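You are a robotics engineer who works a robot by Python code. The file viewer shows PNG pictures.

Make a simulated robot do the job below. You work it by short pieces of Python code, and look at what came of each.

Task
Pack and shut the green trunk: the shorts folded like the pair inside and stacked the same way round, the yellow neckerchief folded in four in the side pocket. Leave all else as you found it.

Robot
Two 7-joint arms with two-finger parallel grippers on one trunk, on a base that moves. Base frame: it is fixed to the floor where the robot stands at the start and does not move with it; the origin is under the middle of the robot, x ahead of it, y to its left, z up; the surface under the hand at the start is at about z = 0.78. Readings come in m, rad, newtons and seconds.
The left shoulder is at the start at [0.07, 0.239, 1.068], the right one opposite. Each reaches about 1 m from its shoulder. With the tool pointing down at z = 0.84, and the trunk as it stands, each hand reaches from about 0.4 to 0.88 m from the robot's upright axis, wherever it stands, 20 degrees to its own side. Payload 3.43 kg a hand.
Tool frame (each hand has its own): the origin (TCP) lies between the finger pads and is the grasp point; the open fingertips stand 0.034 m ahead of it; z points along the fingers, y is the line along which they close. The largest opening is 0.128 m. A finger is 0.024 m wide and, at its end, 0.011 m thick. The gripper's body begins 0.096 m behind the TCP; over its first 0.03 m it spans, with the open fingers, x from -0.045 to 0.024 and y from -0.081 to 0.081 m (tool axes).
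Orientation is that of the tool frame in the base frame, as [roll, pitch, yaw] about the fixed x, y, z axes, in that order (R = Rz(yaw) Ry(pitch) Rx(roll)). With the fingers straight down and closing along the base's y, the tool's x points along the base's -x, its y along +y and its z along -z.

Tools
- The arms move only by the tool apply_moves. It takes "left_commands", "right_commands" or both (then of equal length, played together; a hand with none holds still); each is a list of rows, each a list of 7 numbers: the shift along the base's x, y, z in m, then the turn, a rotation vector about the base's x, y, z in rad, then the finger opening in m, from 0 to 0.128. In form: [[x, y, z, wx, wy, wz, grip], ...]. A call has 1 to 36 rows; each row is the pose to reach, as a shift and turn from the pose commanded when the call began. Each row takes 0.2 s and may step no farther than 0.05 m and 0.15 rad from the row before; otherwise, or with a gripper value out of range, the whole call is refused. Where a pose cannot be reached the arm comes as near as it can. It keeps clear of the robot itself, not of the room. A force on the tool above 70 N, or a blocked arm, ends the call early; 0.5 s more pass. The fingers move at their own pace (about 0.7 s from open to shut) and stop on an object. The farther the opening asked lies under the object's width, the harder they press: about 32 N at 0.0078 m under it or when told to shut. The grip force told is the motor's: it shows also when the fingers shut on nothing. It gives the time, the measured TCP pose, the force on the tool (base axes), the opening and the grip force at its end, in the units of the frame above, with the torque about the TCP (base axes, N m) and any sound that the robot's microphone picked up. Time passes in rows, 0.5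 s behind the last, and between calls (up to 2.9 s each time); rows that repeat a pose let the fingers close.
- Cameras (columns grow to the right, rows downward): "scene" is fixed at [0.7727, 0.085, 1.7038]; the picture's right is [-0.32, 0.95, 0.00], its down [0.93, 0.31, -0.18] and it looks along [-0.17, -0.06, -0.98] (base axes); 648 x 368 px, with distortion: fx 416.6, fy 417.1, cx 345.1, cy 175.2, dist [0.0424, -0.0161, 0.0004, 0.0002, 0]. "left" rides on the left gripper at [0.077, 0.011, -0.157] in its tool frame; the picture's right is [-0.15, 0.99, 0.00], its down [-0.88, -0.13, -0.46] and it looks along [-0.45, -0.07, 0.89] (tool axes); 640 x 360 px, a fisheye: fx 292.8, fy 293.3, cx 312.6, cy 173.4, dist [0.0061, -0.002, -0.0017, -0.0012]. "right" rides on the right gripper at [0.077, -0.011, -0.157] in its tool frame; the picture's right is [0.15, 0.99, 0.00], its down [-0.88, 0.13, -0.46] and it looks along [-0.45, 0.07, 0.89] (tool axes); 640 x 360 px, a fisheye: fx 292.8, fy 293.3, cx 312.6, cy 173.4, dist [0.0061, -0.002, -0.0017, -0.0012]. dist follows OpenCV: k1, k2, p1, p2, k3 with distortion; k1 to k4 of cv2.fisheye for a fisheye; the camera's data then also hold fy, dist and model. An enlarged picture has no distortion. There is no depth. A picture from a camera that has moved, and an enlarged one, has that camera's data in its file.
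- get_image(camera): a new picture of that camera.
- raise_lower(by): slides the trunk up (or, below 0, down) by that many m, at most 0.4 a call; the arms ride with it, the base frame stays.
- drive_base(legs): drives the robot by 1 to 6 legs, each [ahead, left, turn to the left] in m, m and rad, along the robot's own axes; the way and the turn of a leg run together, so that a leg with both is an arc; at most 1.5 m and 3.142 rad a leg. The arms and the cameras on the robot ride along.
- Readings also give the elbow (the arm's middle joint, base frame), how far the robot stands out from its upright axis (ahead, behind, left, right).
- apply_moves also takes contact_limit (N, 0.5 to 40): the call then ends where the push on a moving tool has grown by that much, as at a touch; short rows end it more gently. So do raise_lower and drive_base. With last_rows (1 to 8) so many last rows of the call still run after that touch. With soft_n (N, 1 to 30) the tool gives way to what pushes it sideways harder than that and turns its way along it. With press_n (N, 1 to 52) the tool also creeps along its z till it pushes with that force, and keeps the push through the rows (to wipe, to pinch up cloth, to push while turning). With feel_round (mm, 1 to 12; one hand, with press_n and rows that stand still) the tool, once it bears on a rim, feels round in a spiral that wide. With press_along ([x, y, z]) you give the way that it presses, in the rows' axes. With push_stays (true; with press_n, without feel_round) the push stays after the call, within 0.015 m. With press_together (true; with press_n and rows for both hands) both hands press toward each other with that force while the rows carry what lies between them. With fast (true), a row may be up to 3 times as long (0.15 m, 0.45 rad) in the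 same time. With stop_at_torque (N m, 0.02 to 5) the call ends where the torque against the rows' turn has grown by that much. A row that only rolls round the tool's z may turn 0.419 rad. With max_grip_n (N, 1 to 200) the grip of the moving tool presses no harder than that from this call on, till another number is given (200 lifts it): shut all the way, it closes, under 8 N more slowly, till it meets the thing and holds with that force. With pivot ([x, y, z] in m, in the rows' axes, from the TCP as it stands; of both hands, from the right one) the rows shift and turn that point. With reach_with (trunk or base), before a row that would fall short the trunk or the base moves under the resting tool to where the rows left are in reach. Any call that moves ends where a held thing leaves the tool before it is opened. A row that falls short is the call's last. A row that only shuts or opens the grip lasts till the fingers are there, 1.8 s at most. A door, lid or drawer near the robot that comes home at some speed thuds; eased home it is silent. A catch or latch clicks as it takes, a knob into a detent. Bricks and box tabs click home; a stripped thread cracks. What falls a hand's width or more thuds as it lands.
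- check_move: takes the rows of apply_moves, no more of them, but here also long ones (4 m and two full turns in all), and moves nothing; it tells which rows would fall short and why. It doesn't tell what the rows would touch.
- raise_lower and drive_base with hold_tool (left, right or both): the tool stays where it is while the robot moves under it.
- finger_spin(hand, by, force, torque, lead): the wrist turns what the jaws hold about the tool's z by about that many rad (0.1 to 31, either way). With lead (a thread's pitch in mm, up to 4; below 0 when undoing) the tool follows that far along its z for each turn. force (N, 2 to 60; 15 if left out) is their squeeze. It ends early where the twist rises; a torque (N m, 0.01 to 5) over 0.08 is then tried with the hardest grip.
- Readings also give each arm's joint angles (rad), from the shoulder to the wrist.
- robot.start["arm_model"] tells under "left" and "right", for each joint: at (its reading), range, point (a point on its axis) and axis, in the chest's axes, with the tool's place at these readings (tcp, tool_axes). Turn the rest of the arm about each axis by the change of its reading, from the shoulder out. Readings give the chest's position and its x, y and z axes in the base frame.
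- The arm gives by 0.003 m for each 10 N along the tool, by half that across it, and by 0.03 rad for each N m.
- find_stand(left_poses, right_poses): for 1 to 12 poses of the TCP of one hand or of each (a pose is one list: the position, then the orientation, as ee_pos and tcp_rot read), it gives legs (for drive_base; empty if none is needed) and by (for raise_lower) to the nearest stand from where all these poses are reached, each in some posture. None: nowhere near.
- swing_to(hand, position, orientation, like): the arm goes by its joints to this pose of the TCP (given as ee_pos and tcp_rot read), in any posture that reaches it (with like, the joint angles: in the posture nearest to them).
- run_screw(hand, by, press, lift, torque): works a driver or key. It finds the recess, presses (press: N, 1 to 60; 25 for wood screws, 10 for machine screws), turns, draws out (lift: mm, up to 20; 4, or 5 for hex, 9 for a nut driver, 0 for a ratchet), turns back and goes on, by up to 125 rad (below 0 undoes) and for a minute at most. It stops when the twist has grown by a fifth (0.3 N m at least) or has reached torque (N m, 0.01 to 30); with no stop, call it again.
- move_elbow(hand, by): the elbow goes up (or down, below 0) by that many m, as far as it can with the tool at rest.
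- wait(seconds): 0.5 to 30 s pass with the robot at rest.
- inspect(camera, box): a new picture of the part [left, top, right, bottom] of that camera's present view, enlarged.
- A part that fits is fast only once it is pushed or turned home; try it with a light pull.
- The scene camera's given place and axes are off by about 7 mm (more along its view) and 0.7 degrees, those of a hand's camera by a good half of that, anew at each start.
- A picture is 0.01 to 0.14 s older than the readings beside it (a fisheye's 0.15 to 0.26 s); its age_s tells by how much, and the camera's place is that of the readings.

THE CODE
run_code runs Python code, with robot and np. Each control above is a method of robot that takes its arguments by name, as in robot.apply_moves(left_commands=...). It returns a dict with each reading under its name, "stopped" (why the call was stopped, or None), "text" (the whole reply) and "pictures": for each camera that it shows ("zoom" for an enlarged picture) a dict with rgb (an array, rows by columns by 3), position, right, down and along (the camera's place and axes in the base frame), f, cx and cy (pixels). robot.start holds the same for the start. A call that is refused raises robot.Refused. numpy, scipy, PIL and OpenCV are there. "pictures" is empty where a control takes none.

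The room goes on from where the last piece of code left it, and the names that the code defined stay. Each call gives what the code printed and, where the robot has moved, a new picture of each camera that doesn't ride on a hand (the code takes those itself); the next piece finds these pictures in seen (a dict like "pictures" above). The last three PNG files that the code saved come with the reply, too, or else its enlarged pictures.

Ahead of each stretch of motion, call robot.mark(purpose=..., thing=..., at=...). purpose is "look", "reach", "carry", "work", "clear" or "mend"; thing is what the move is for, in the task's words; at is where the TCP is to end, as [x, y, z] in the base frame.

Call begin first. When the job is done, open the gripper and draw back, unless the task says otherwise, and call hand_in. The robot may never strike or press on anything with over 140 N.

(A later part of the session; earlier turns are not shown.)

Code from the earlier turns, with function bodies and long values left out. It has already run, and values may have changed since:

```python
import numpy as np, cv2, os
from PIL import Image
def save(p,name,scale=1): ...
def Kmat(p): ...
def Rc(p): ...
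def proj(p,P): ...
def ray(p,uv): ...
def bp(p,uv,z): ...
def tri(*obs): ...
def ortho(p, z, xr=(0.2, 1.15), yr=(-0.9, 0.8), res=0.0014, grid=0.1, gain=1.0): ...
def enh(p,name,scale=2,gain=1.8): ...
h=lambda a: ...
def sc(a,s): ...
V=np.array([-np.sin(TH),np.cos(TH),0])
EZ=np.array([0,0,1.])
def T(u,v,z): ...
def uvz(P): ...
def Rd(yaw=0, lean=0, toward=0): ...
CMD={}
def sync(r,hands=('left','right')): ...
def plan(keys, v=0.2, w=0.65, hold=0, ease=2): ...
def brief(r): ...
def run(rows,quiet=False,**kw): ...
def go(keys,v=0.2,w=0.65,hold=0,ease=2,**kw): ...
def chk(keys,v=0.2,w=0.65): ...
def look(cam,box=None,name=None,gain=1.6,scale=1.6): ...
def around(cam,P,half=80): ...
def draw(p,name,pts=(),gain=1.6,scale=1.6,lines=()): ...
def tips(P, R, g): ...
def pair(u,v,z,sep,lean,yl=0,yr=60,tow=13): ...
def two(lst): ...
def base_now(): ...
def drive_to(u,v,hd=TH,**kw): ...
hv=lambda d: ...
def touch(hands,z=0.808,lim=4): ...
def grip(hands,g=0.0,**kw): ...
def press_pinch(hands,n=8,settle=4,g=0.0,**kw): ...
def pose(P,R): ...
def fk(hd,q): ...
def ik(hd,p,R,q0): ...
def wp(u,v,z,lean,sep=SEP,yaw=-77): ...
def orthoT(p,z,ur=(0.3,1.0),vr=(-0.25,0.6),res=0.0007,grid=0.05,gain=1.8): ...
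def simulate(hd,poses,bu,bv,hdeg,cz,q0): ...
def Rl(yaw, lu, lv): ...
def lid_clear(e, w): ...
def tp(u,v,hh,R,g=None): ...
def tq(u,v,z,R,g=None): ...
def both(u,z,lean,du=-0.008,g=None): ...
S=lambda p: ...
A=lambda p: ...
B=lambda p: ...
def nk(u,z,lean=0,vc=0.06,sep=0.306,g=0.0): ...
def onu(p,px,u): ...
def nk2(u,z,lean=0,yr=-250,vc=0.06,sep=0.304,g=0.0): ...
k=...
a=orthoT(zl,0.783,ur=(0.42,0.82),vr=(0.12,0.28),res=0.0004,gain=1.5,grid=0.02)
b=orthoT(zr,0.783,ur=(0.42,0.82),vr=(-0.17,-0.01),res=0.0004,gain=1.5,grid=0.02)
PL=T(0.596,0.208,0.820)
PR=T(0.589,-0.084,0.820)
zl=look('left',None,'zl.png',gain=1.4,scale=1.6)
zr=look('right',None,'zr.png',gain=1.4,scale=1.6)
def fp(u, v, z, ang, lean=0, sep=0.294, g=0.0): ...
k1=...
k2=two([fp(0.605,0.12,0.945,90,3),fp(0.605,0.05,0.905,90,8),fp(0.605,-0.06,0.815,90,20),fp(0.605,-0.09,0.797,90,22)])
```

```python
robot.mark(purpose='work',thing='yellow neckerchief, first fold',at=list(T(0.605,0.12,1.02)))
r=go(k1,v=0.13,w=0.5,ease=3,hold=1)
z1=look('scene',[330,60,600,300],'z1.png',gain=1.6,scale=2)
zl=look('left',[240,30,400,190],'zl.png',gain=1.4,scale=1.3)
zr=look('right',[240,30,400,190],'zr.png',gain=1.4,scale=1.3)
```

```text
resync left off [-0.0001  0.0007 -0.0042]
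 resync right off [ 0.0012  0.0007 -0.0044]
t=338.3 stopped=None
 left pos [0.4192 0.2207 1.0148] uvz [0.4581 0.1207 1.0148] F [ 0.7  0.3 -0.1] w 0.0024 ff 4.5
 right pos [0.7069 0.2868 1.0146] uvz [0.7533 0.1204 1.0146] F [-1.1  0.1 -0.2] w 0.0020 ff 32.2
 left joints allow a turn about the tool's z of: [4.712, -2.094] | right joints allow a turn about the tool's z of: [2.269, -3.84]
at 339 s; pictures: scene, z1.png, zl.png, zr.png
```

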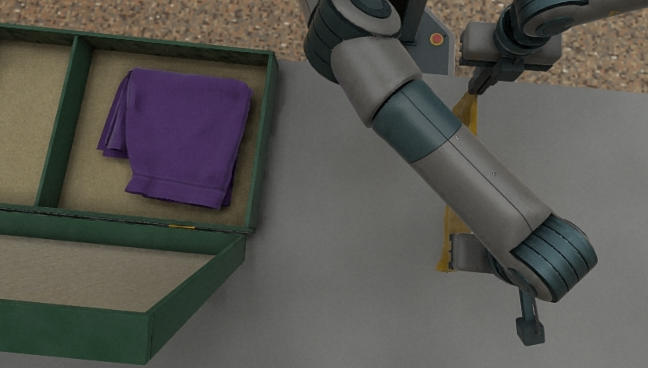

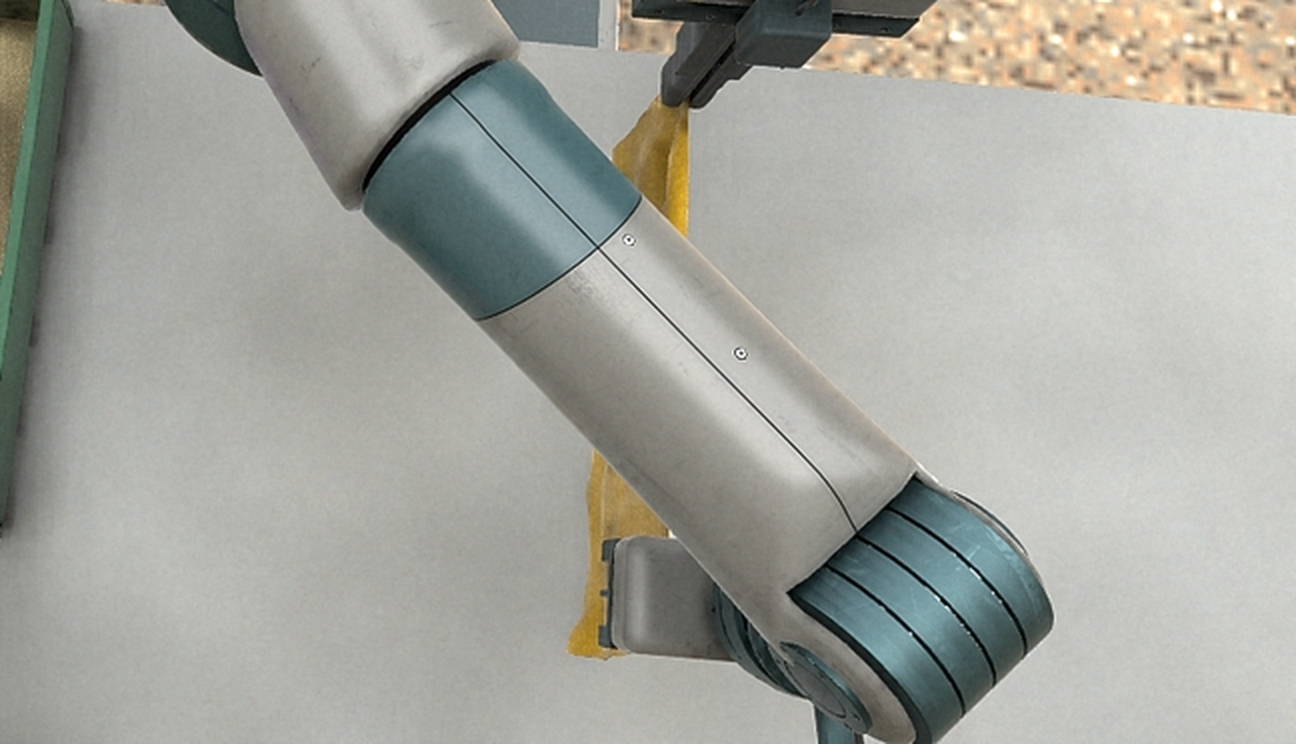

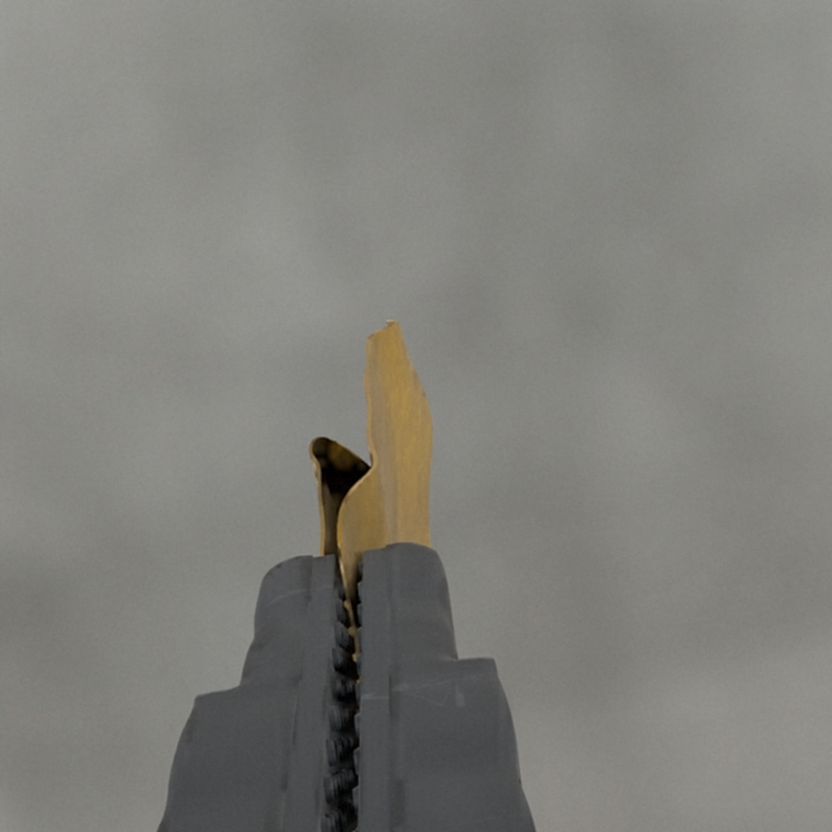

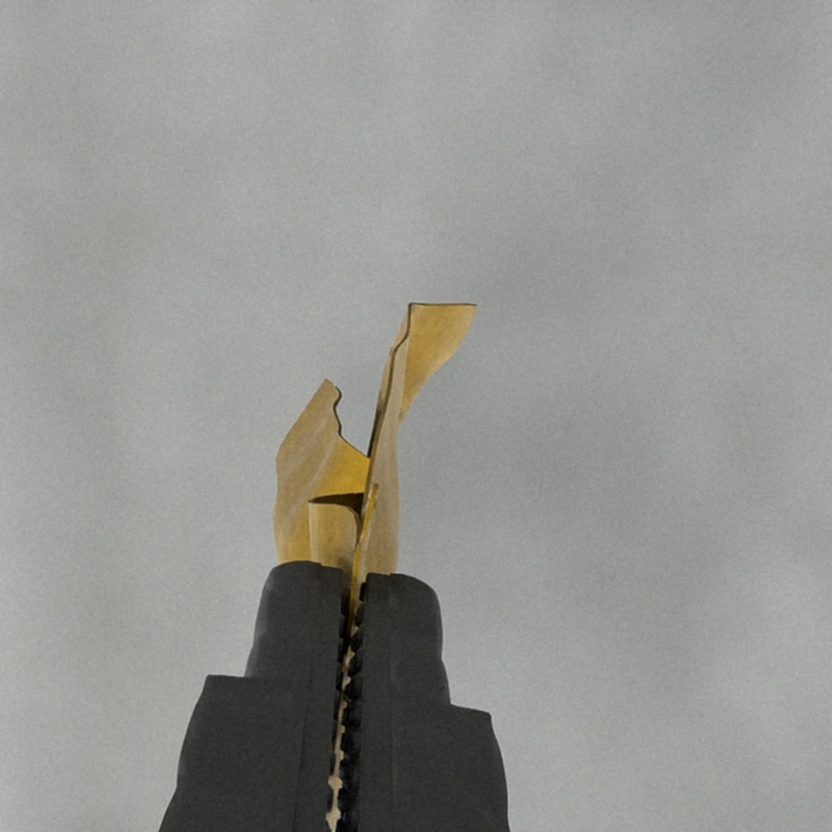

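```python
zl=look('left',[285,85,345,145],'zl.png',gain=1.8,scale=1.3)
z2=look('scene',around('scene',T(0.48,0.12,0.88),25),'z2.png',gain=1.8,scale=1.5)
z3=look('scene',around('scene',T(0.72,0.11,0.86),30),'z3.png',gain=1.8,scale=1.5)
```

```text
at 339 s; pictures: zl.png, z2.png, z3.png
```

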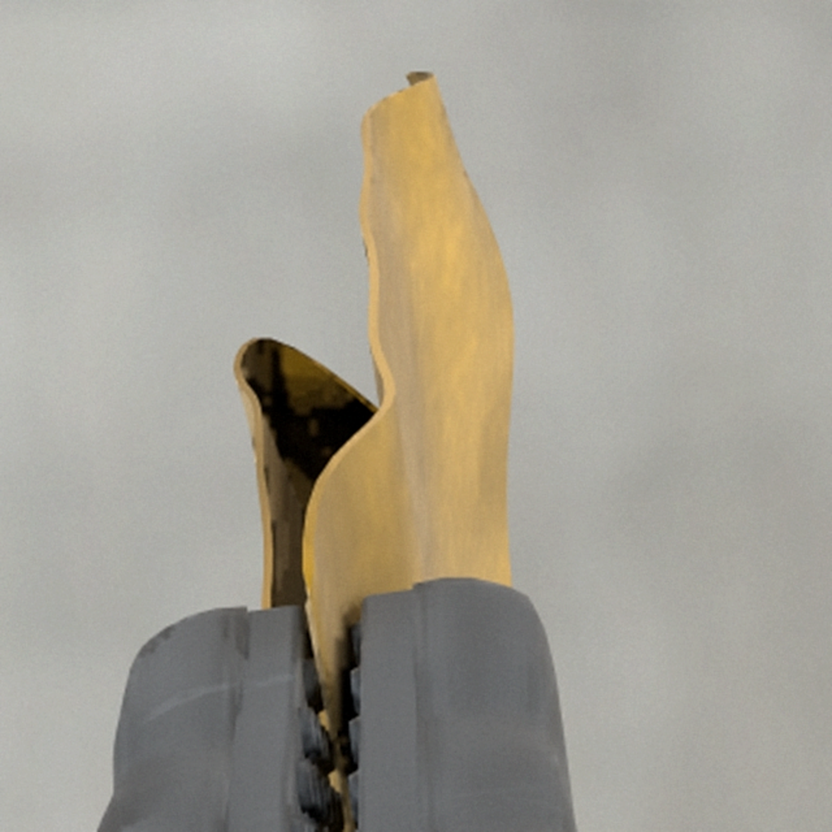

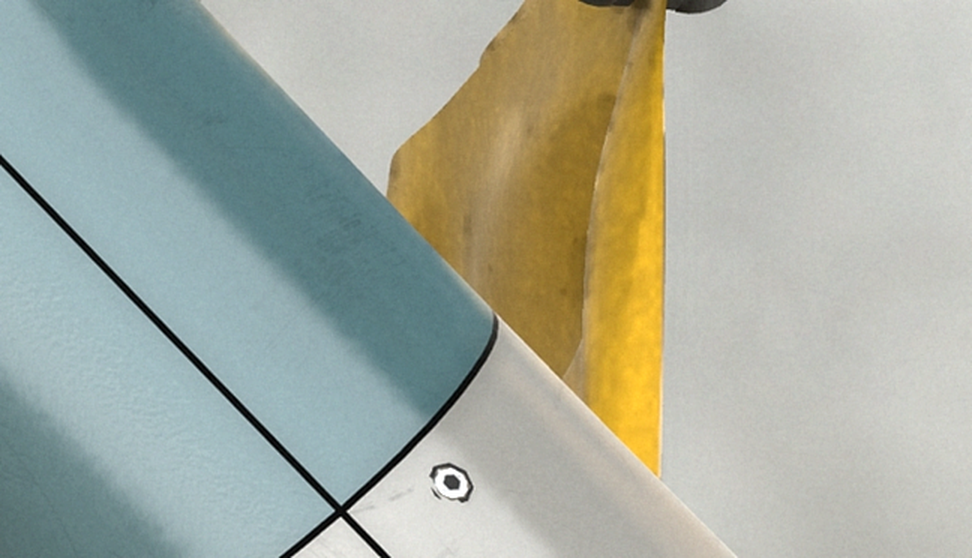

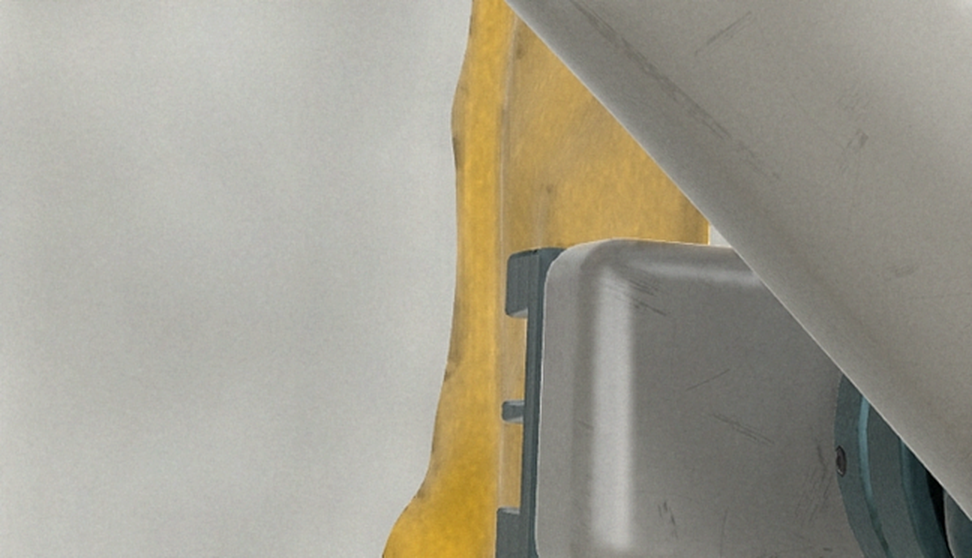

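```python
seq=[(0,0.04),(0.0,0.085),(0.045,-0.02),(-0.045,0.075),(0.045,-0.02),(-0.045,0.075),(0.02,0.0),(0,0),(0,0),(0,0)]
rows=[list(V*a+EZ*b_)+[0,0,0,0.0] for a,b_ in seq]
c=robot.check_move(left_commands=rows,right_commands=rows); print(c['text'][:400])
if 'every row is in reach' in c['text']:
    robot.mark(purpose='mend',thing='yellow neckerchief, shake out tucked corner',at=list(T(0.605,0.12,1.015)))
    r=run({'left_commands':rows,'right_commands':rows},fast=True)
    zl=look('left',[270,70,360,160],'zl.png',gain=1.6,scale=1.3)
    zr=look('right',[270,70,360,160],'zr.png',gain=1.6,scale=1.3)
```

```text
right hand would fall short: row 2, 3, 5 (row 2: the arm would meet the robot's body; short by 0.039 m and 0.0 rad; another posture of the arm reaches the last pose; with reach_with the robot looks for a place from which the rows are in reach)
at 339 s; pictures: scene
```

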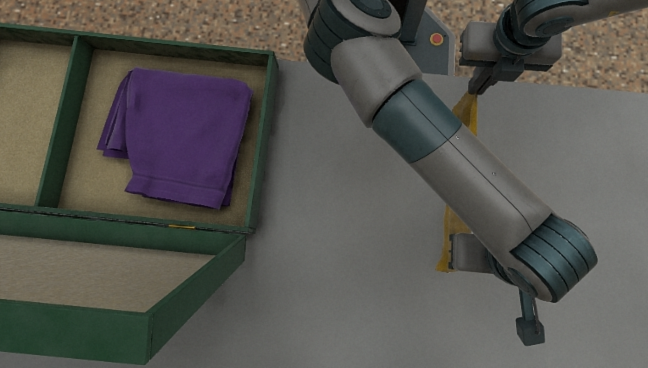

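```python
seq=[(-0.03,0.02),(-0.07,0.05),(-0.10,0.08),(-0.02,-0.02),(-0.11,0.07),(-0.02,-0.02),(-0.11,0.07),(-0.04,-0.01),(-0.02,0),(-0.02,0),(-0.02,0)]
rows=[list(V*a+EZ*b_)+[0,0,0,0.0] for a,b_ in seq]
c=robot.check_move(left_commands=rows,right_commands=rows); print(c['text'][:400])
if 'every row is in reach' in c['text']:
    robot.mark(purpose='mend',thing='yellow neckerchief, shake out tucked corner',at=list(T(0.605,0.10,1.015)))
    r=run({'left_commands':rows,'right_commands':rows},fast=True)
    zl=look('left',[270,70,360,160],'zl.png',gain=1.6,scale=1.3)
    zr=look('right',[270,70,360,160],'zr.png',gain=1.6,scale=1.3)
```

```text
every row is in reach
t=342.3 stopped=None
 left pos [0.4231 0.2013 1.0149] uvz [0.4575 0.101  1.0149] F [ 1.1  0.2 -0.3] w 0.0024 ff 4.6
 right pos [0.7109 0.2675 1.0142] uvz [0.7529 0.1007 1.0142] F [-1.1  0.1  0. ] w 0.0020 ff 32.2
 left joints allow a turn about the tool's z of: [4.712, -2.094] | right joints allow a turn about the tool's z of: [2.269, -3.84]
at 343 s; pictures: scene, zl.png, zr.png
```

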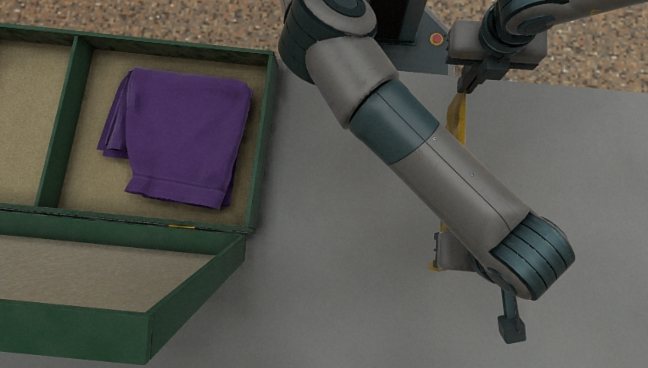

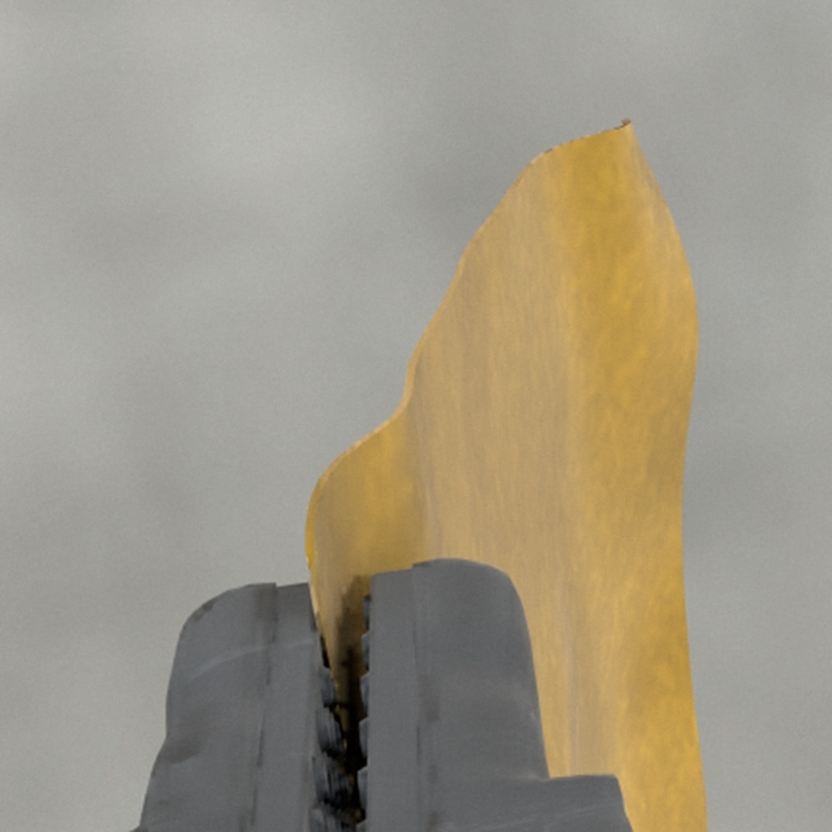

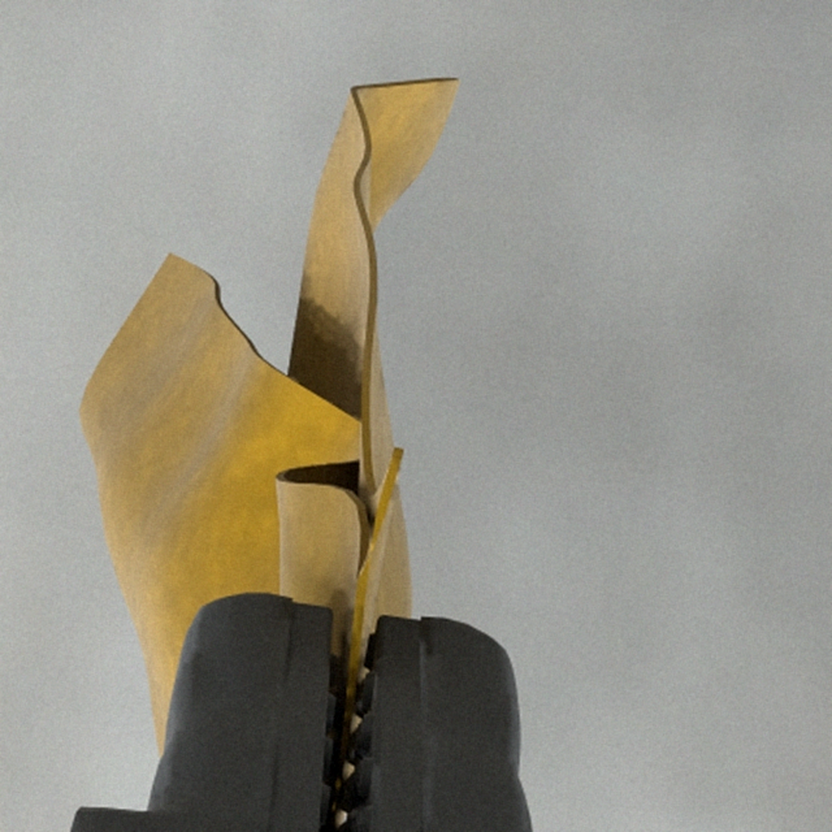

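```python
zl=look('left',[270,70,360,160],'zl.png',gain=1.6,scale=1.3)
zr=look('right',[270,70,360,160],'zr.png',gain=1.6,scale=1.3)
z2=look('scene',[400,70,500,170],'z2.png',gain=1.8,scale=1.5)
```

```text
at 345 s; pictures: zl.png, zr.png, z2.png
```

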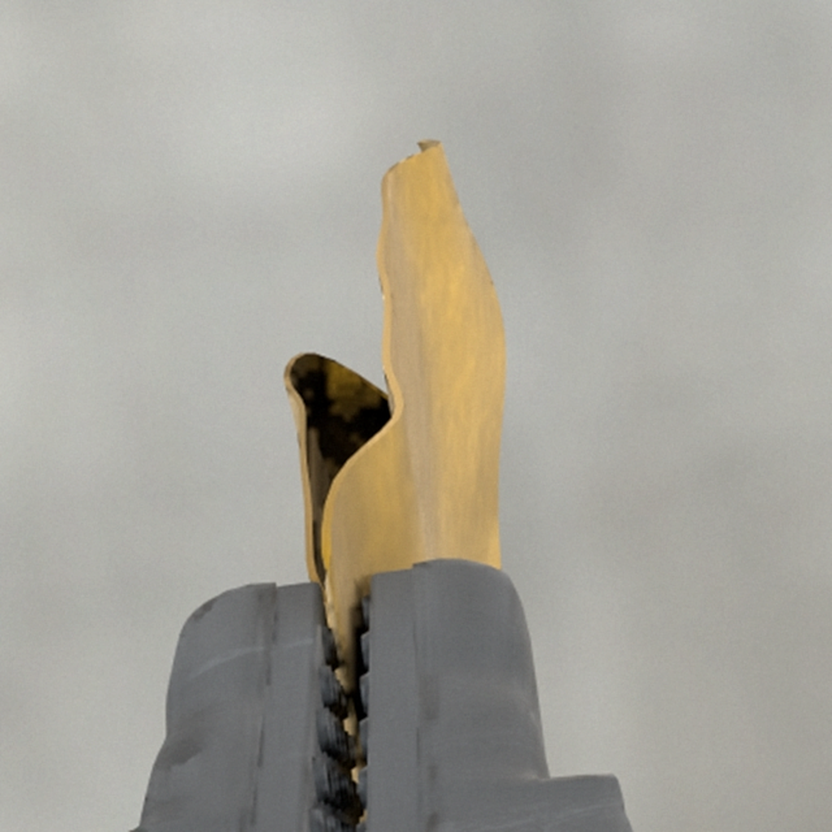

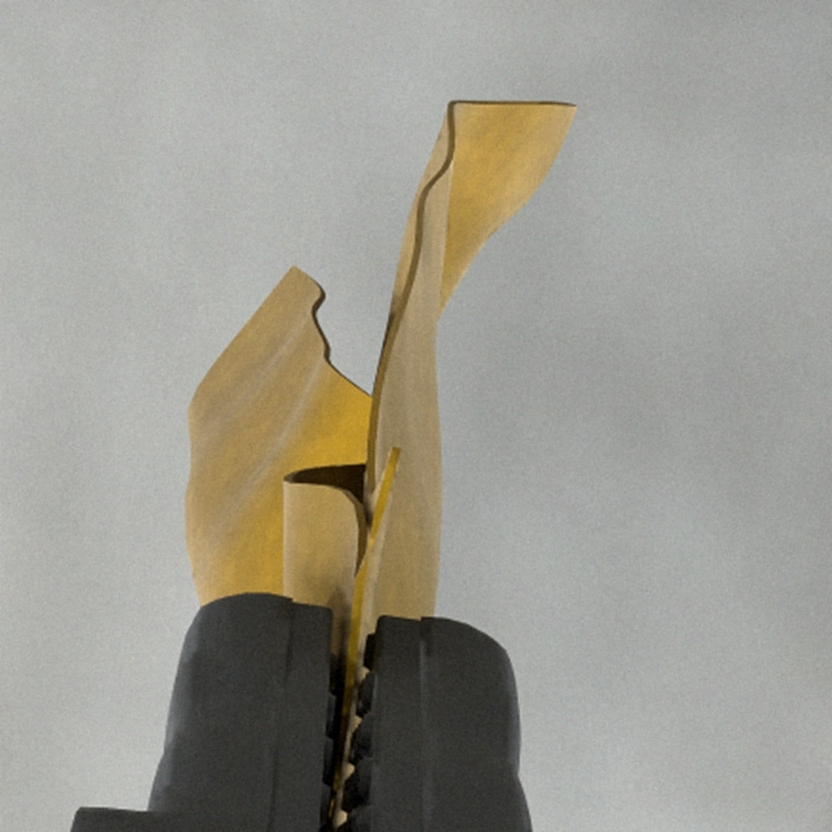

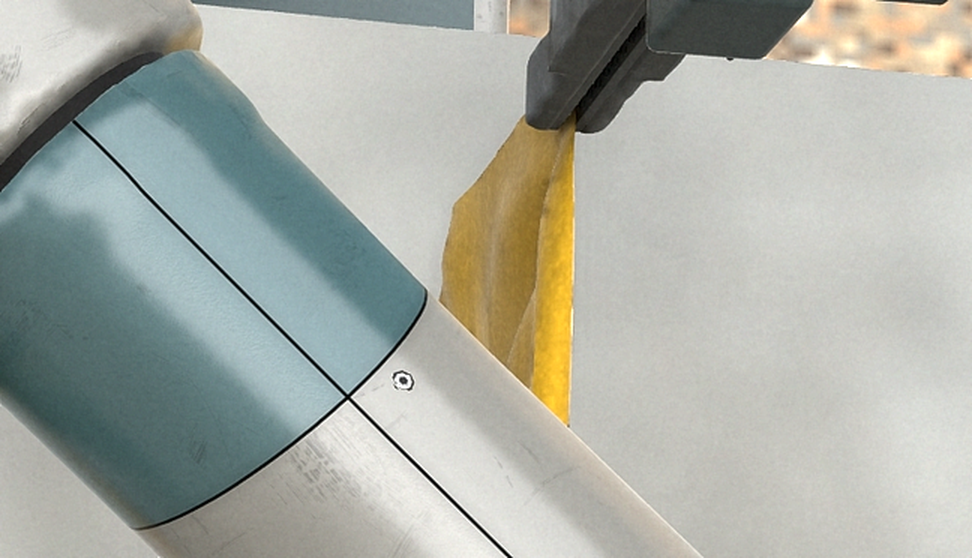

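```python
def rows_of(poses):
    out={}
    for i,hd in enumerate(('left','right')):
        P0,R0,_=CMD[hd]
        out[hd+'_commands']=[list(p[i][0]-P0)+list((p[i][1]*R0.inv()).as_rotvec())+[p[i][2]] for p in poses]
    return out
print(uvz(CMD['left'][0]),uvz(CMD['right'][0]))
kA=[fp(0.60,-0.14,0.940,90,0)]
for ln in (-25,-18,-10):
    kB=[fp(0.60,-0.065,0.892,90,ln*0.3),fp(0.60,0.005,0.837,90,ln*0.7),fp(0.60,0.045,0.808,90,ln),fp(0.60,0.06,0.798,90,ln)]
    kC=[fp(0.60,0.11,0.80,90,ln)]
    print(ln); chk(two(kA+kB+kC))
```

```text
[0.4581 0.1007 1.0148] [0.7533 0.1004 1.0146]
-25
17 rows: right hand would fall short: row 16, 17 (row 16: joint 2 at its end (1 is at the shoulder); short by 0.023 m and 0.0 rad; no clear posture reaches the last pose from here; it does with the base 0.1 m ahead and 0.0 to the left; it does with the tool turned by [0.436, -0.244, 0.157] rad about the base axes; with reach_with the robot looks for a place from which the rows are in reach)
-18
16 rows: right hand would fall short: row 16 (row 16: joint 2 at its end (1 is at the shoulder); short by 0.005 m and 0.0 rad; no clear posture reaches the last pose from here; it does with the base 0.1 m ahead and 0.0 to the left; it does with the tool turned by [0.227, -0.122, 0.052] rad about the base axes; with reach_with the robot looks for a place from which the rows are in reach)
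-10
16 rows: every row is in reach
at 345 s; pictures: scene
```

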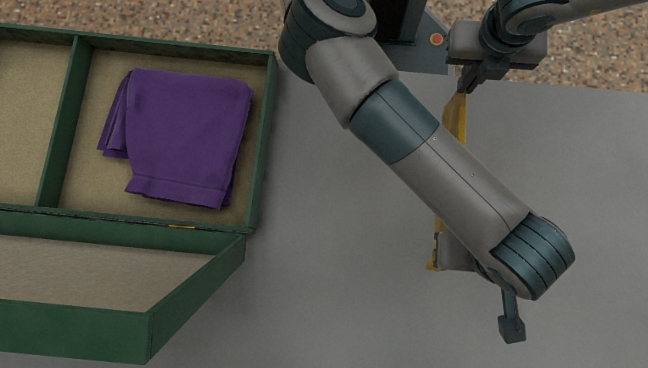

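```python
robot.mark(purpose='work',thing='yellow neckerchief, lay the first fold down',at=list(T(0.60,0.05,0.83)))
kA=[fp(0.602,-0.05,0.975,90,0),fp(0.60,-0.155,0.942,90,0)]
r=go(two(kA),v=0.13,ease=3,hold=1)
z2=look('scene',[230,70,400,300],'z2.png',gain=1.8,scale=2)
zl=look('left',[270,50,360,160],'zl.png',gain=1.6,scale=1.2)
zr=look('right',[270,50,360,160],'zr.png',gain=1.6,scale=1.2)
```

```text
t=349.1 stopped=None
 left pos [ 0.4762 -0.0509  0.976 ] uvz [ 0.4525 -0.1567  0.976 ] F [0.7 0.3 0. ] w 0.0024 ff 4.2
 right pos [0.763  0.015  0.9755] uvz [ 0.7468 -0.157   0.9755] F [-0.4  0.6 -0.2] w 0.0020 ff 31.8
 left joints allow a turn about the tool's z of: [4.887, -1.745] | right joints allow a turn about the tool's z of: [2.443, -3.84]
at 349 s; pictures: scene, z2.png, zl.png, zr.png
```

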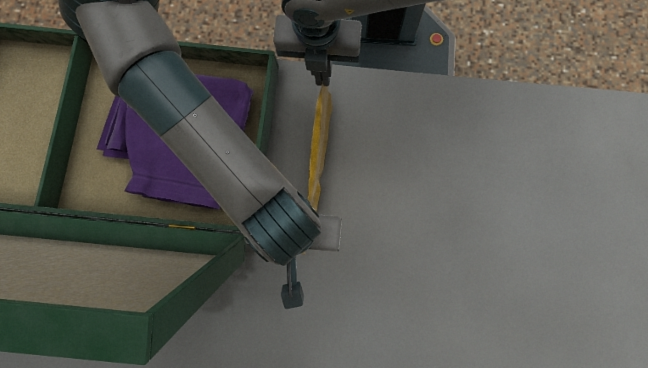

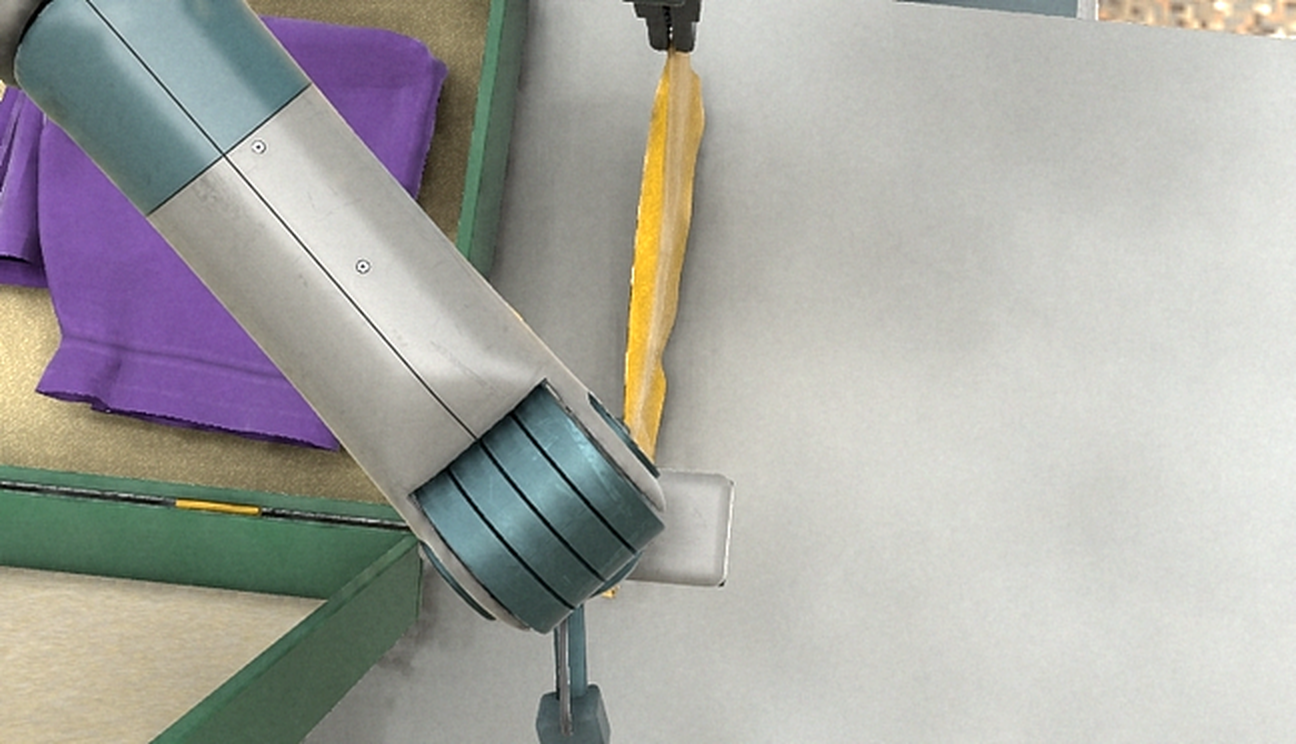

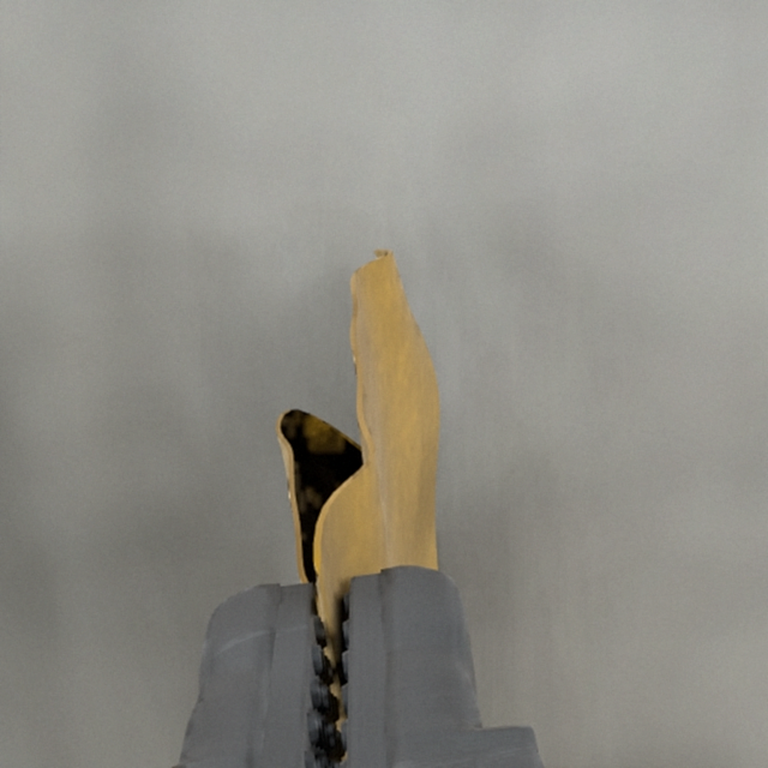

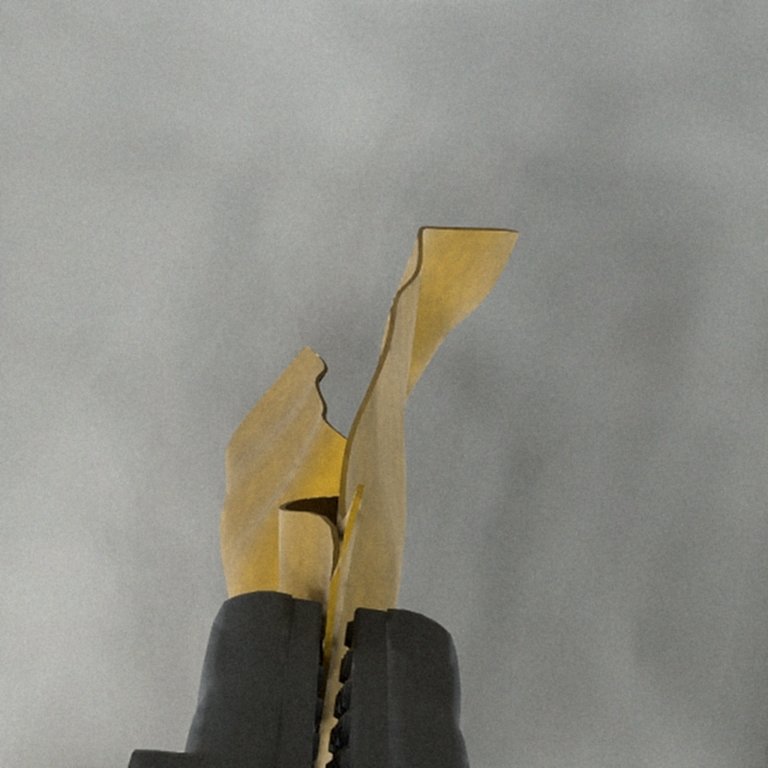

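```python
ln=-22
kB=[fp(0.60,-0.075,0.897,90,ln*0.15),fp(0.60,-0.005,0.842,90,ln*0.5),fp(0.60,0.032,0.812,90,ln*0.85),fp(0.60,0.045,0.800,90,ln),fp(0.60,0.045,0.800,90,ln)]
rw=rows_of(kB); c=robot.check_move(**rw); print(c['text'][:300])
if 'every row is in reach' in c['text']:
    r=run(rw,fast=True)
    z2=look('scene',[290,70,480,300],'z2.png',gain=1.6,scale=2)
    zl=look('left',[0,0,640,360],'zl.png',gain=1.4,scale=1.4)
    zr=look('right',[0,0,640,360],'zr.png',gain=1.4,scale=1.4)
```

```text
every row is in reach
t=351.6 stopped=None
 left pos [0.4279 0.1583 0.8317] uvz [0.4525 0.058  0.8317] F [ 0.7  0.  -0.1] w 0.0024 ff 4.1
 right pos [0.7146 0.2237 0.831 ] uvz [0.7466 0.0572 0.831 ] F [ 0.   0.4 -0.5] w 0.0020 ff 32.1
 left joints allow a turn about the tool's z of: [4.712, -1.222] | right joints allow a turn about the tool's z of: [2.094, -3.84]
at 352 s; pictures: scene, z2.png, zl.png, zr.png
```

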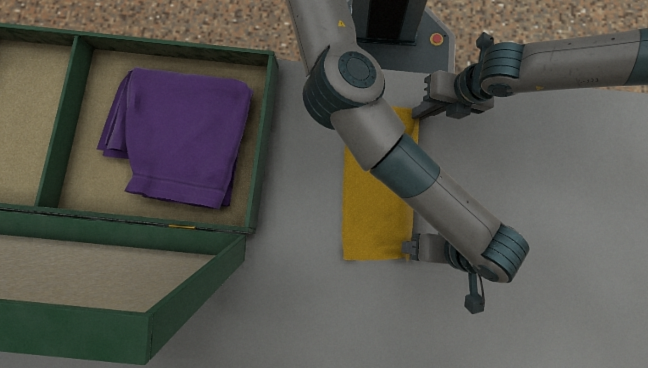

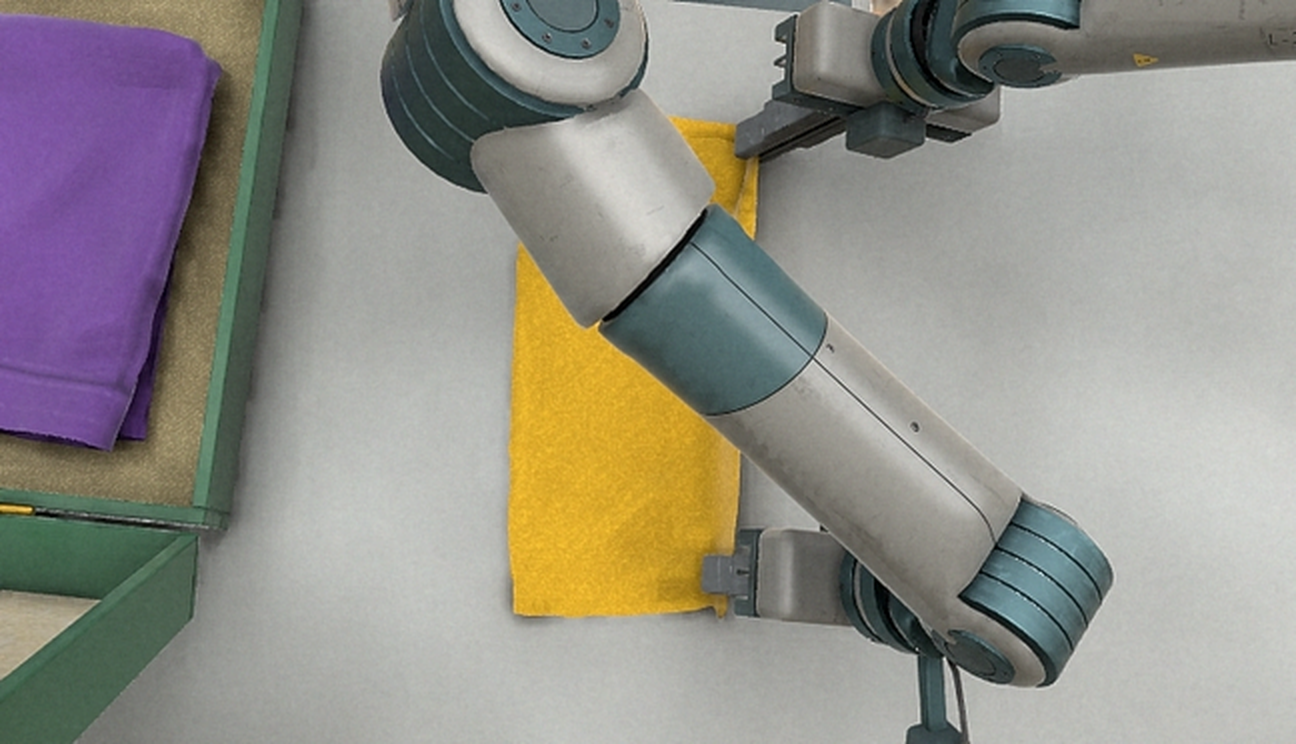

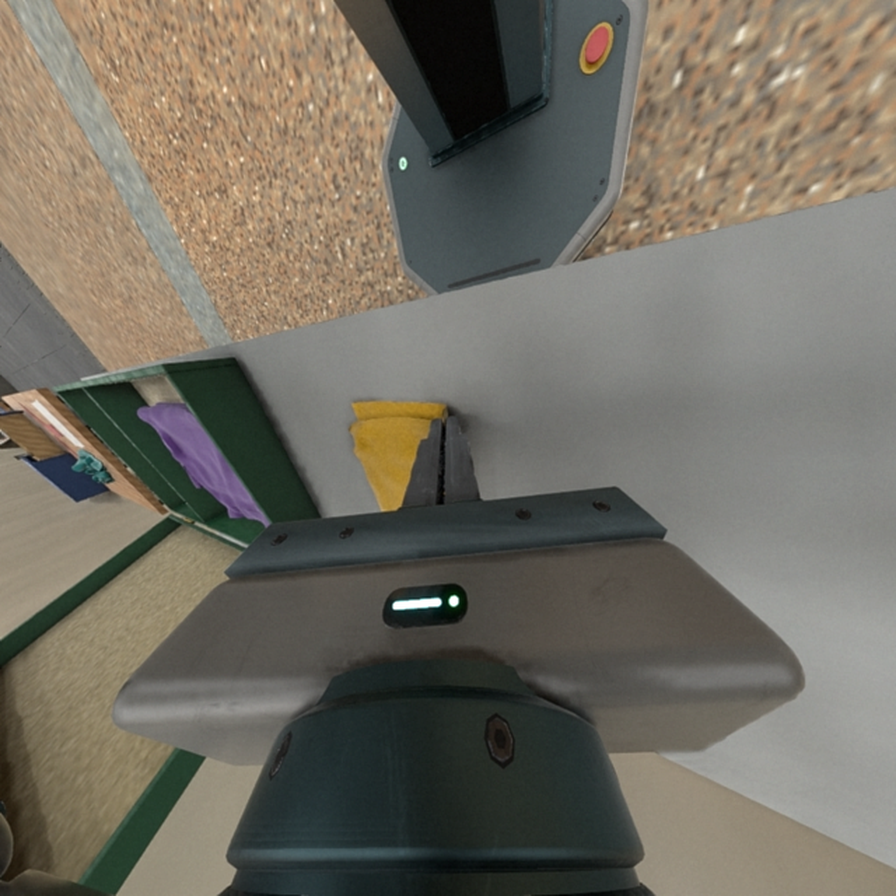

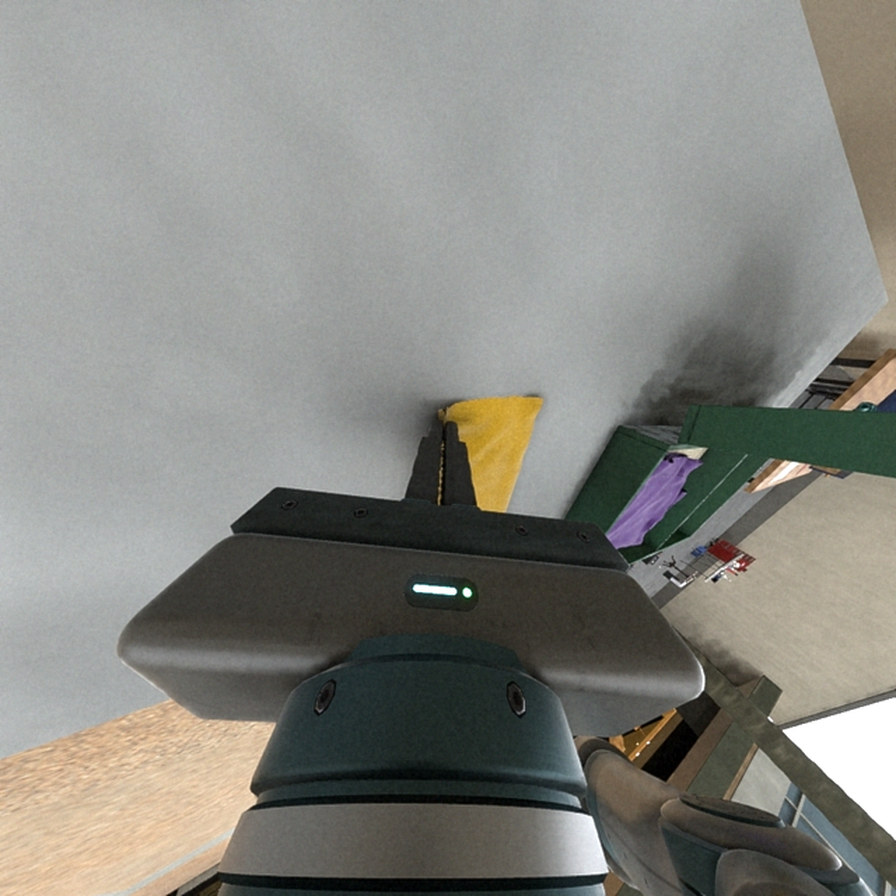

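```python
zl=look('left',around('left',T(0.47,-0.05,0.785),55),'zl.png',gain=1.4,scale=1.5)
zr=look('right',around('right',T(0.74,-0.04,0.785),55),'zr.png',gain=1.4,scale=1.5)
for px in [(513,613),(510,450),(518,250),(725,612),(675,118),(738,125)]: print(uvz(bp(z2,sc(px,2),0.785)))
```

```text
[ 0.7844 -0.0939  0.785 ]
[ 0.6765 -0.1067  0.785 ]
[ 0.5366 -0.1151  0.785 ]
[0.7699 0.0463 0.785 ]
[ 0.4292 -0.0135  0.785 ]
[0.43   0.0315 0.785 ]
at 352 s; pictures: zl.png, zr.png
```

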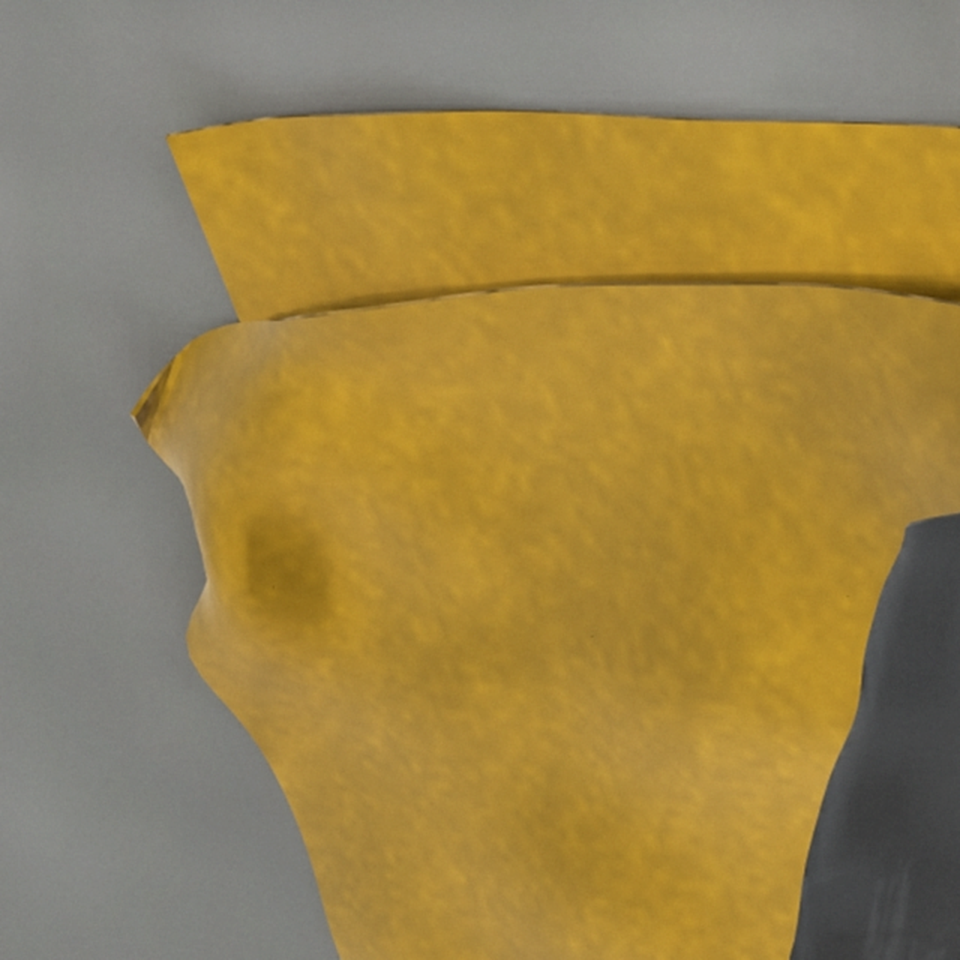

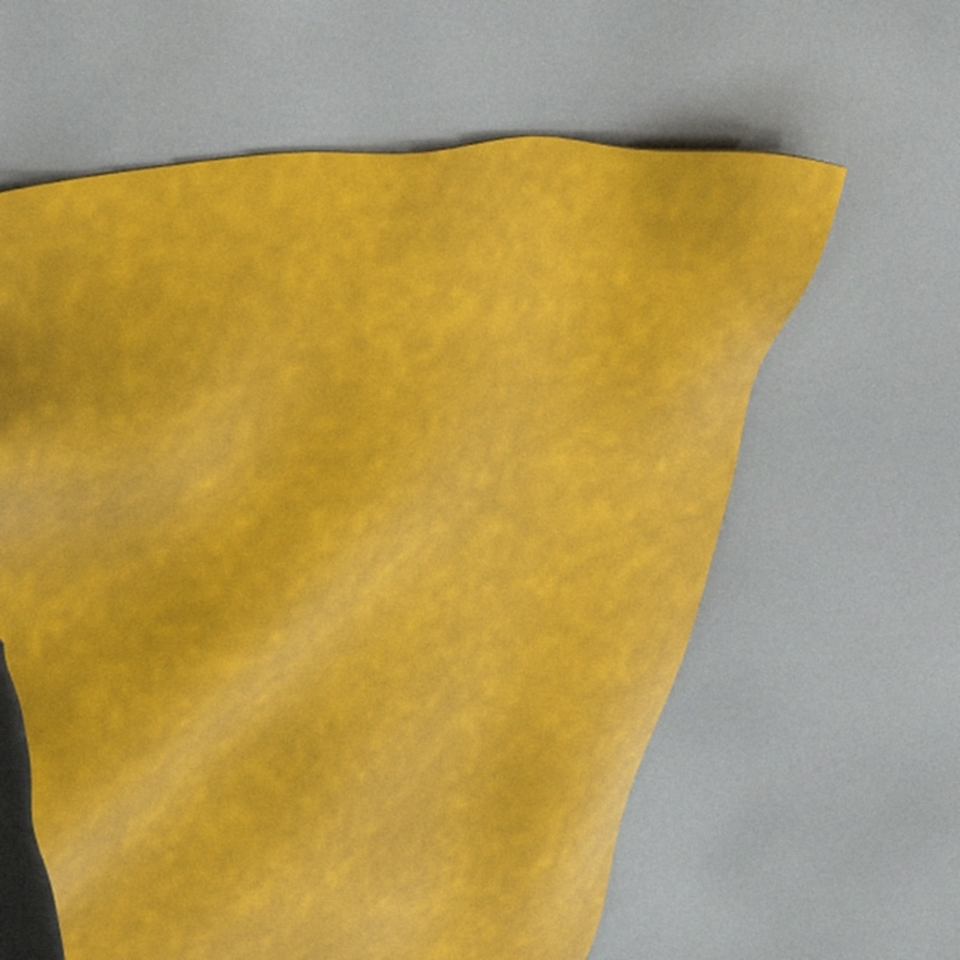

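```python
for n,px in [('E',(168,135)),('G',(135,415)),('topedge',(600,285)),('botedge',(600,115)),('top2',(950,300)),('bot2',(950,126)),('hem',(340,955))]: print(n,uvz(bp(zl,sc(px,1.5),0.785)))
for n,px in [('F',(846,168)),('e',(300,153)),('e2',(2,190)),('hem',(595,950))]: print(n,uvz(bp(zr,sc(px,1.5),0.787)))
zr2=look('right',around('right',T(0.77,0.04,0.795),25),'zr2.png',gain=1.6,scale=1.2)
zl2=look('left',around('left',T(0.435,0.035,0.795),25),'zl2.png',gain=1.6,scale=1.2)
```

```text
E [ 0.4266 -0.086   0.785 ]
G [ 0.4619 -0.1078  0.785 ]
topedge [ 0.4445 -0.031   0.785 ]
botedge [ 0.4259 -0.0252  0.785 ]
top2 [0.4459 0.012  0.785 ]
bot2 [0.428  0.0157 0.785 ]
hem [ 0.545  -0.1076  0.785 ]
F [ 0.7814 -0.0786  0.787 ]
e [ 0.7786 -0.0071  0.787 ]
e2 [0.7731 0.0247 0.787 ]
hem [ 0.6767 -0.0861  0.787 ]
at 352 s; pictures: zr2.png, zl2.png
```

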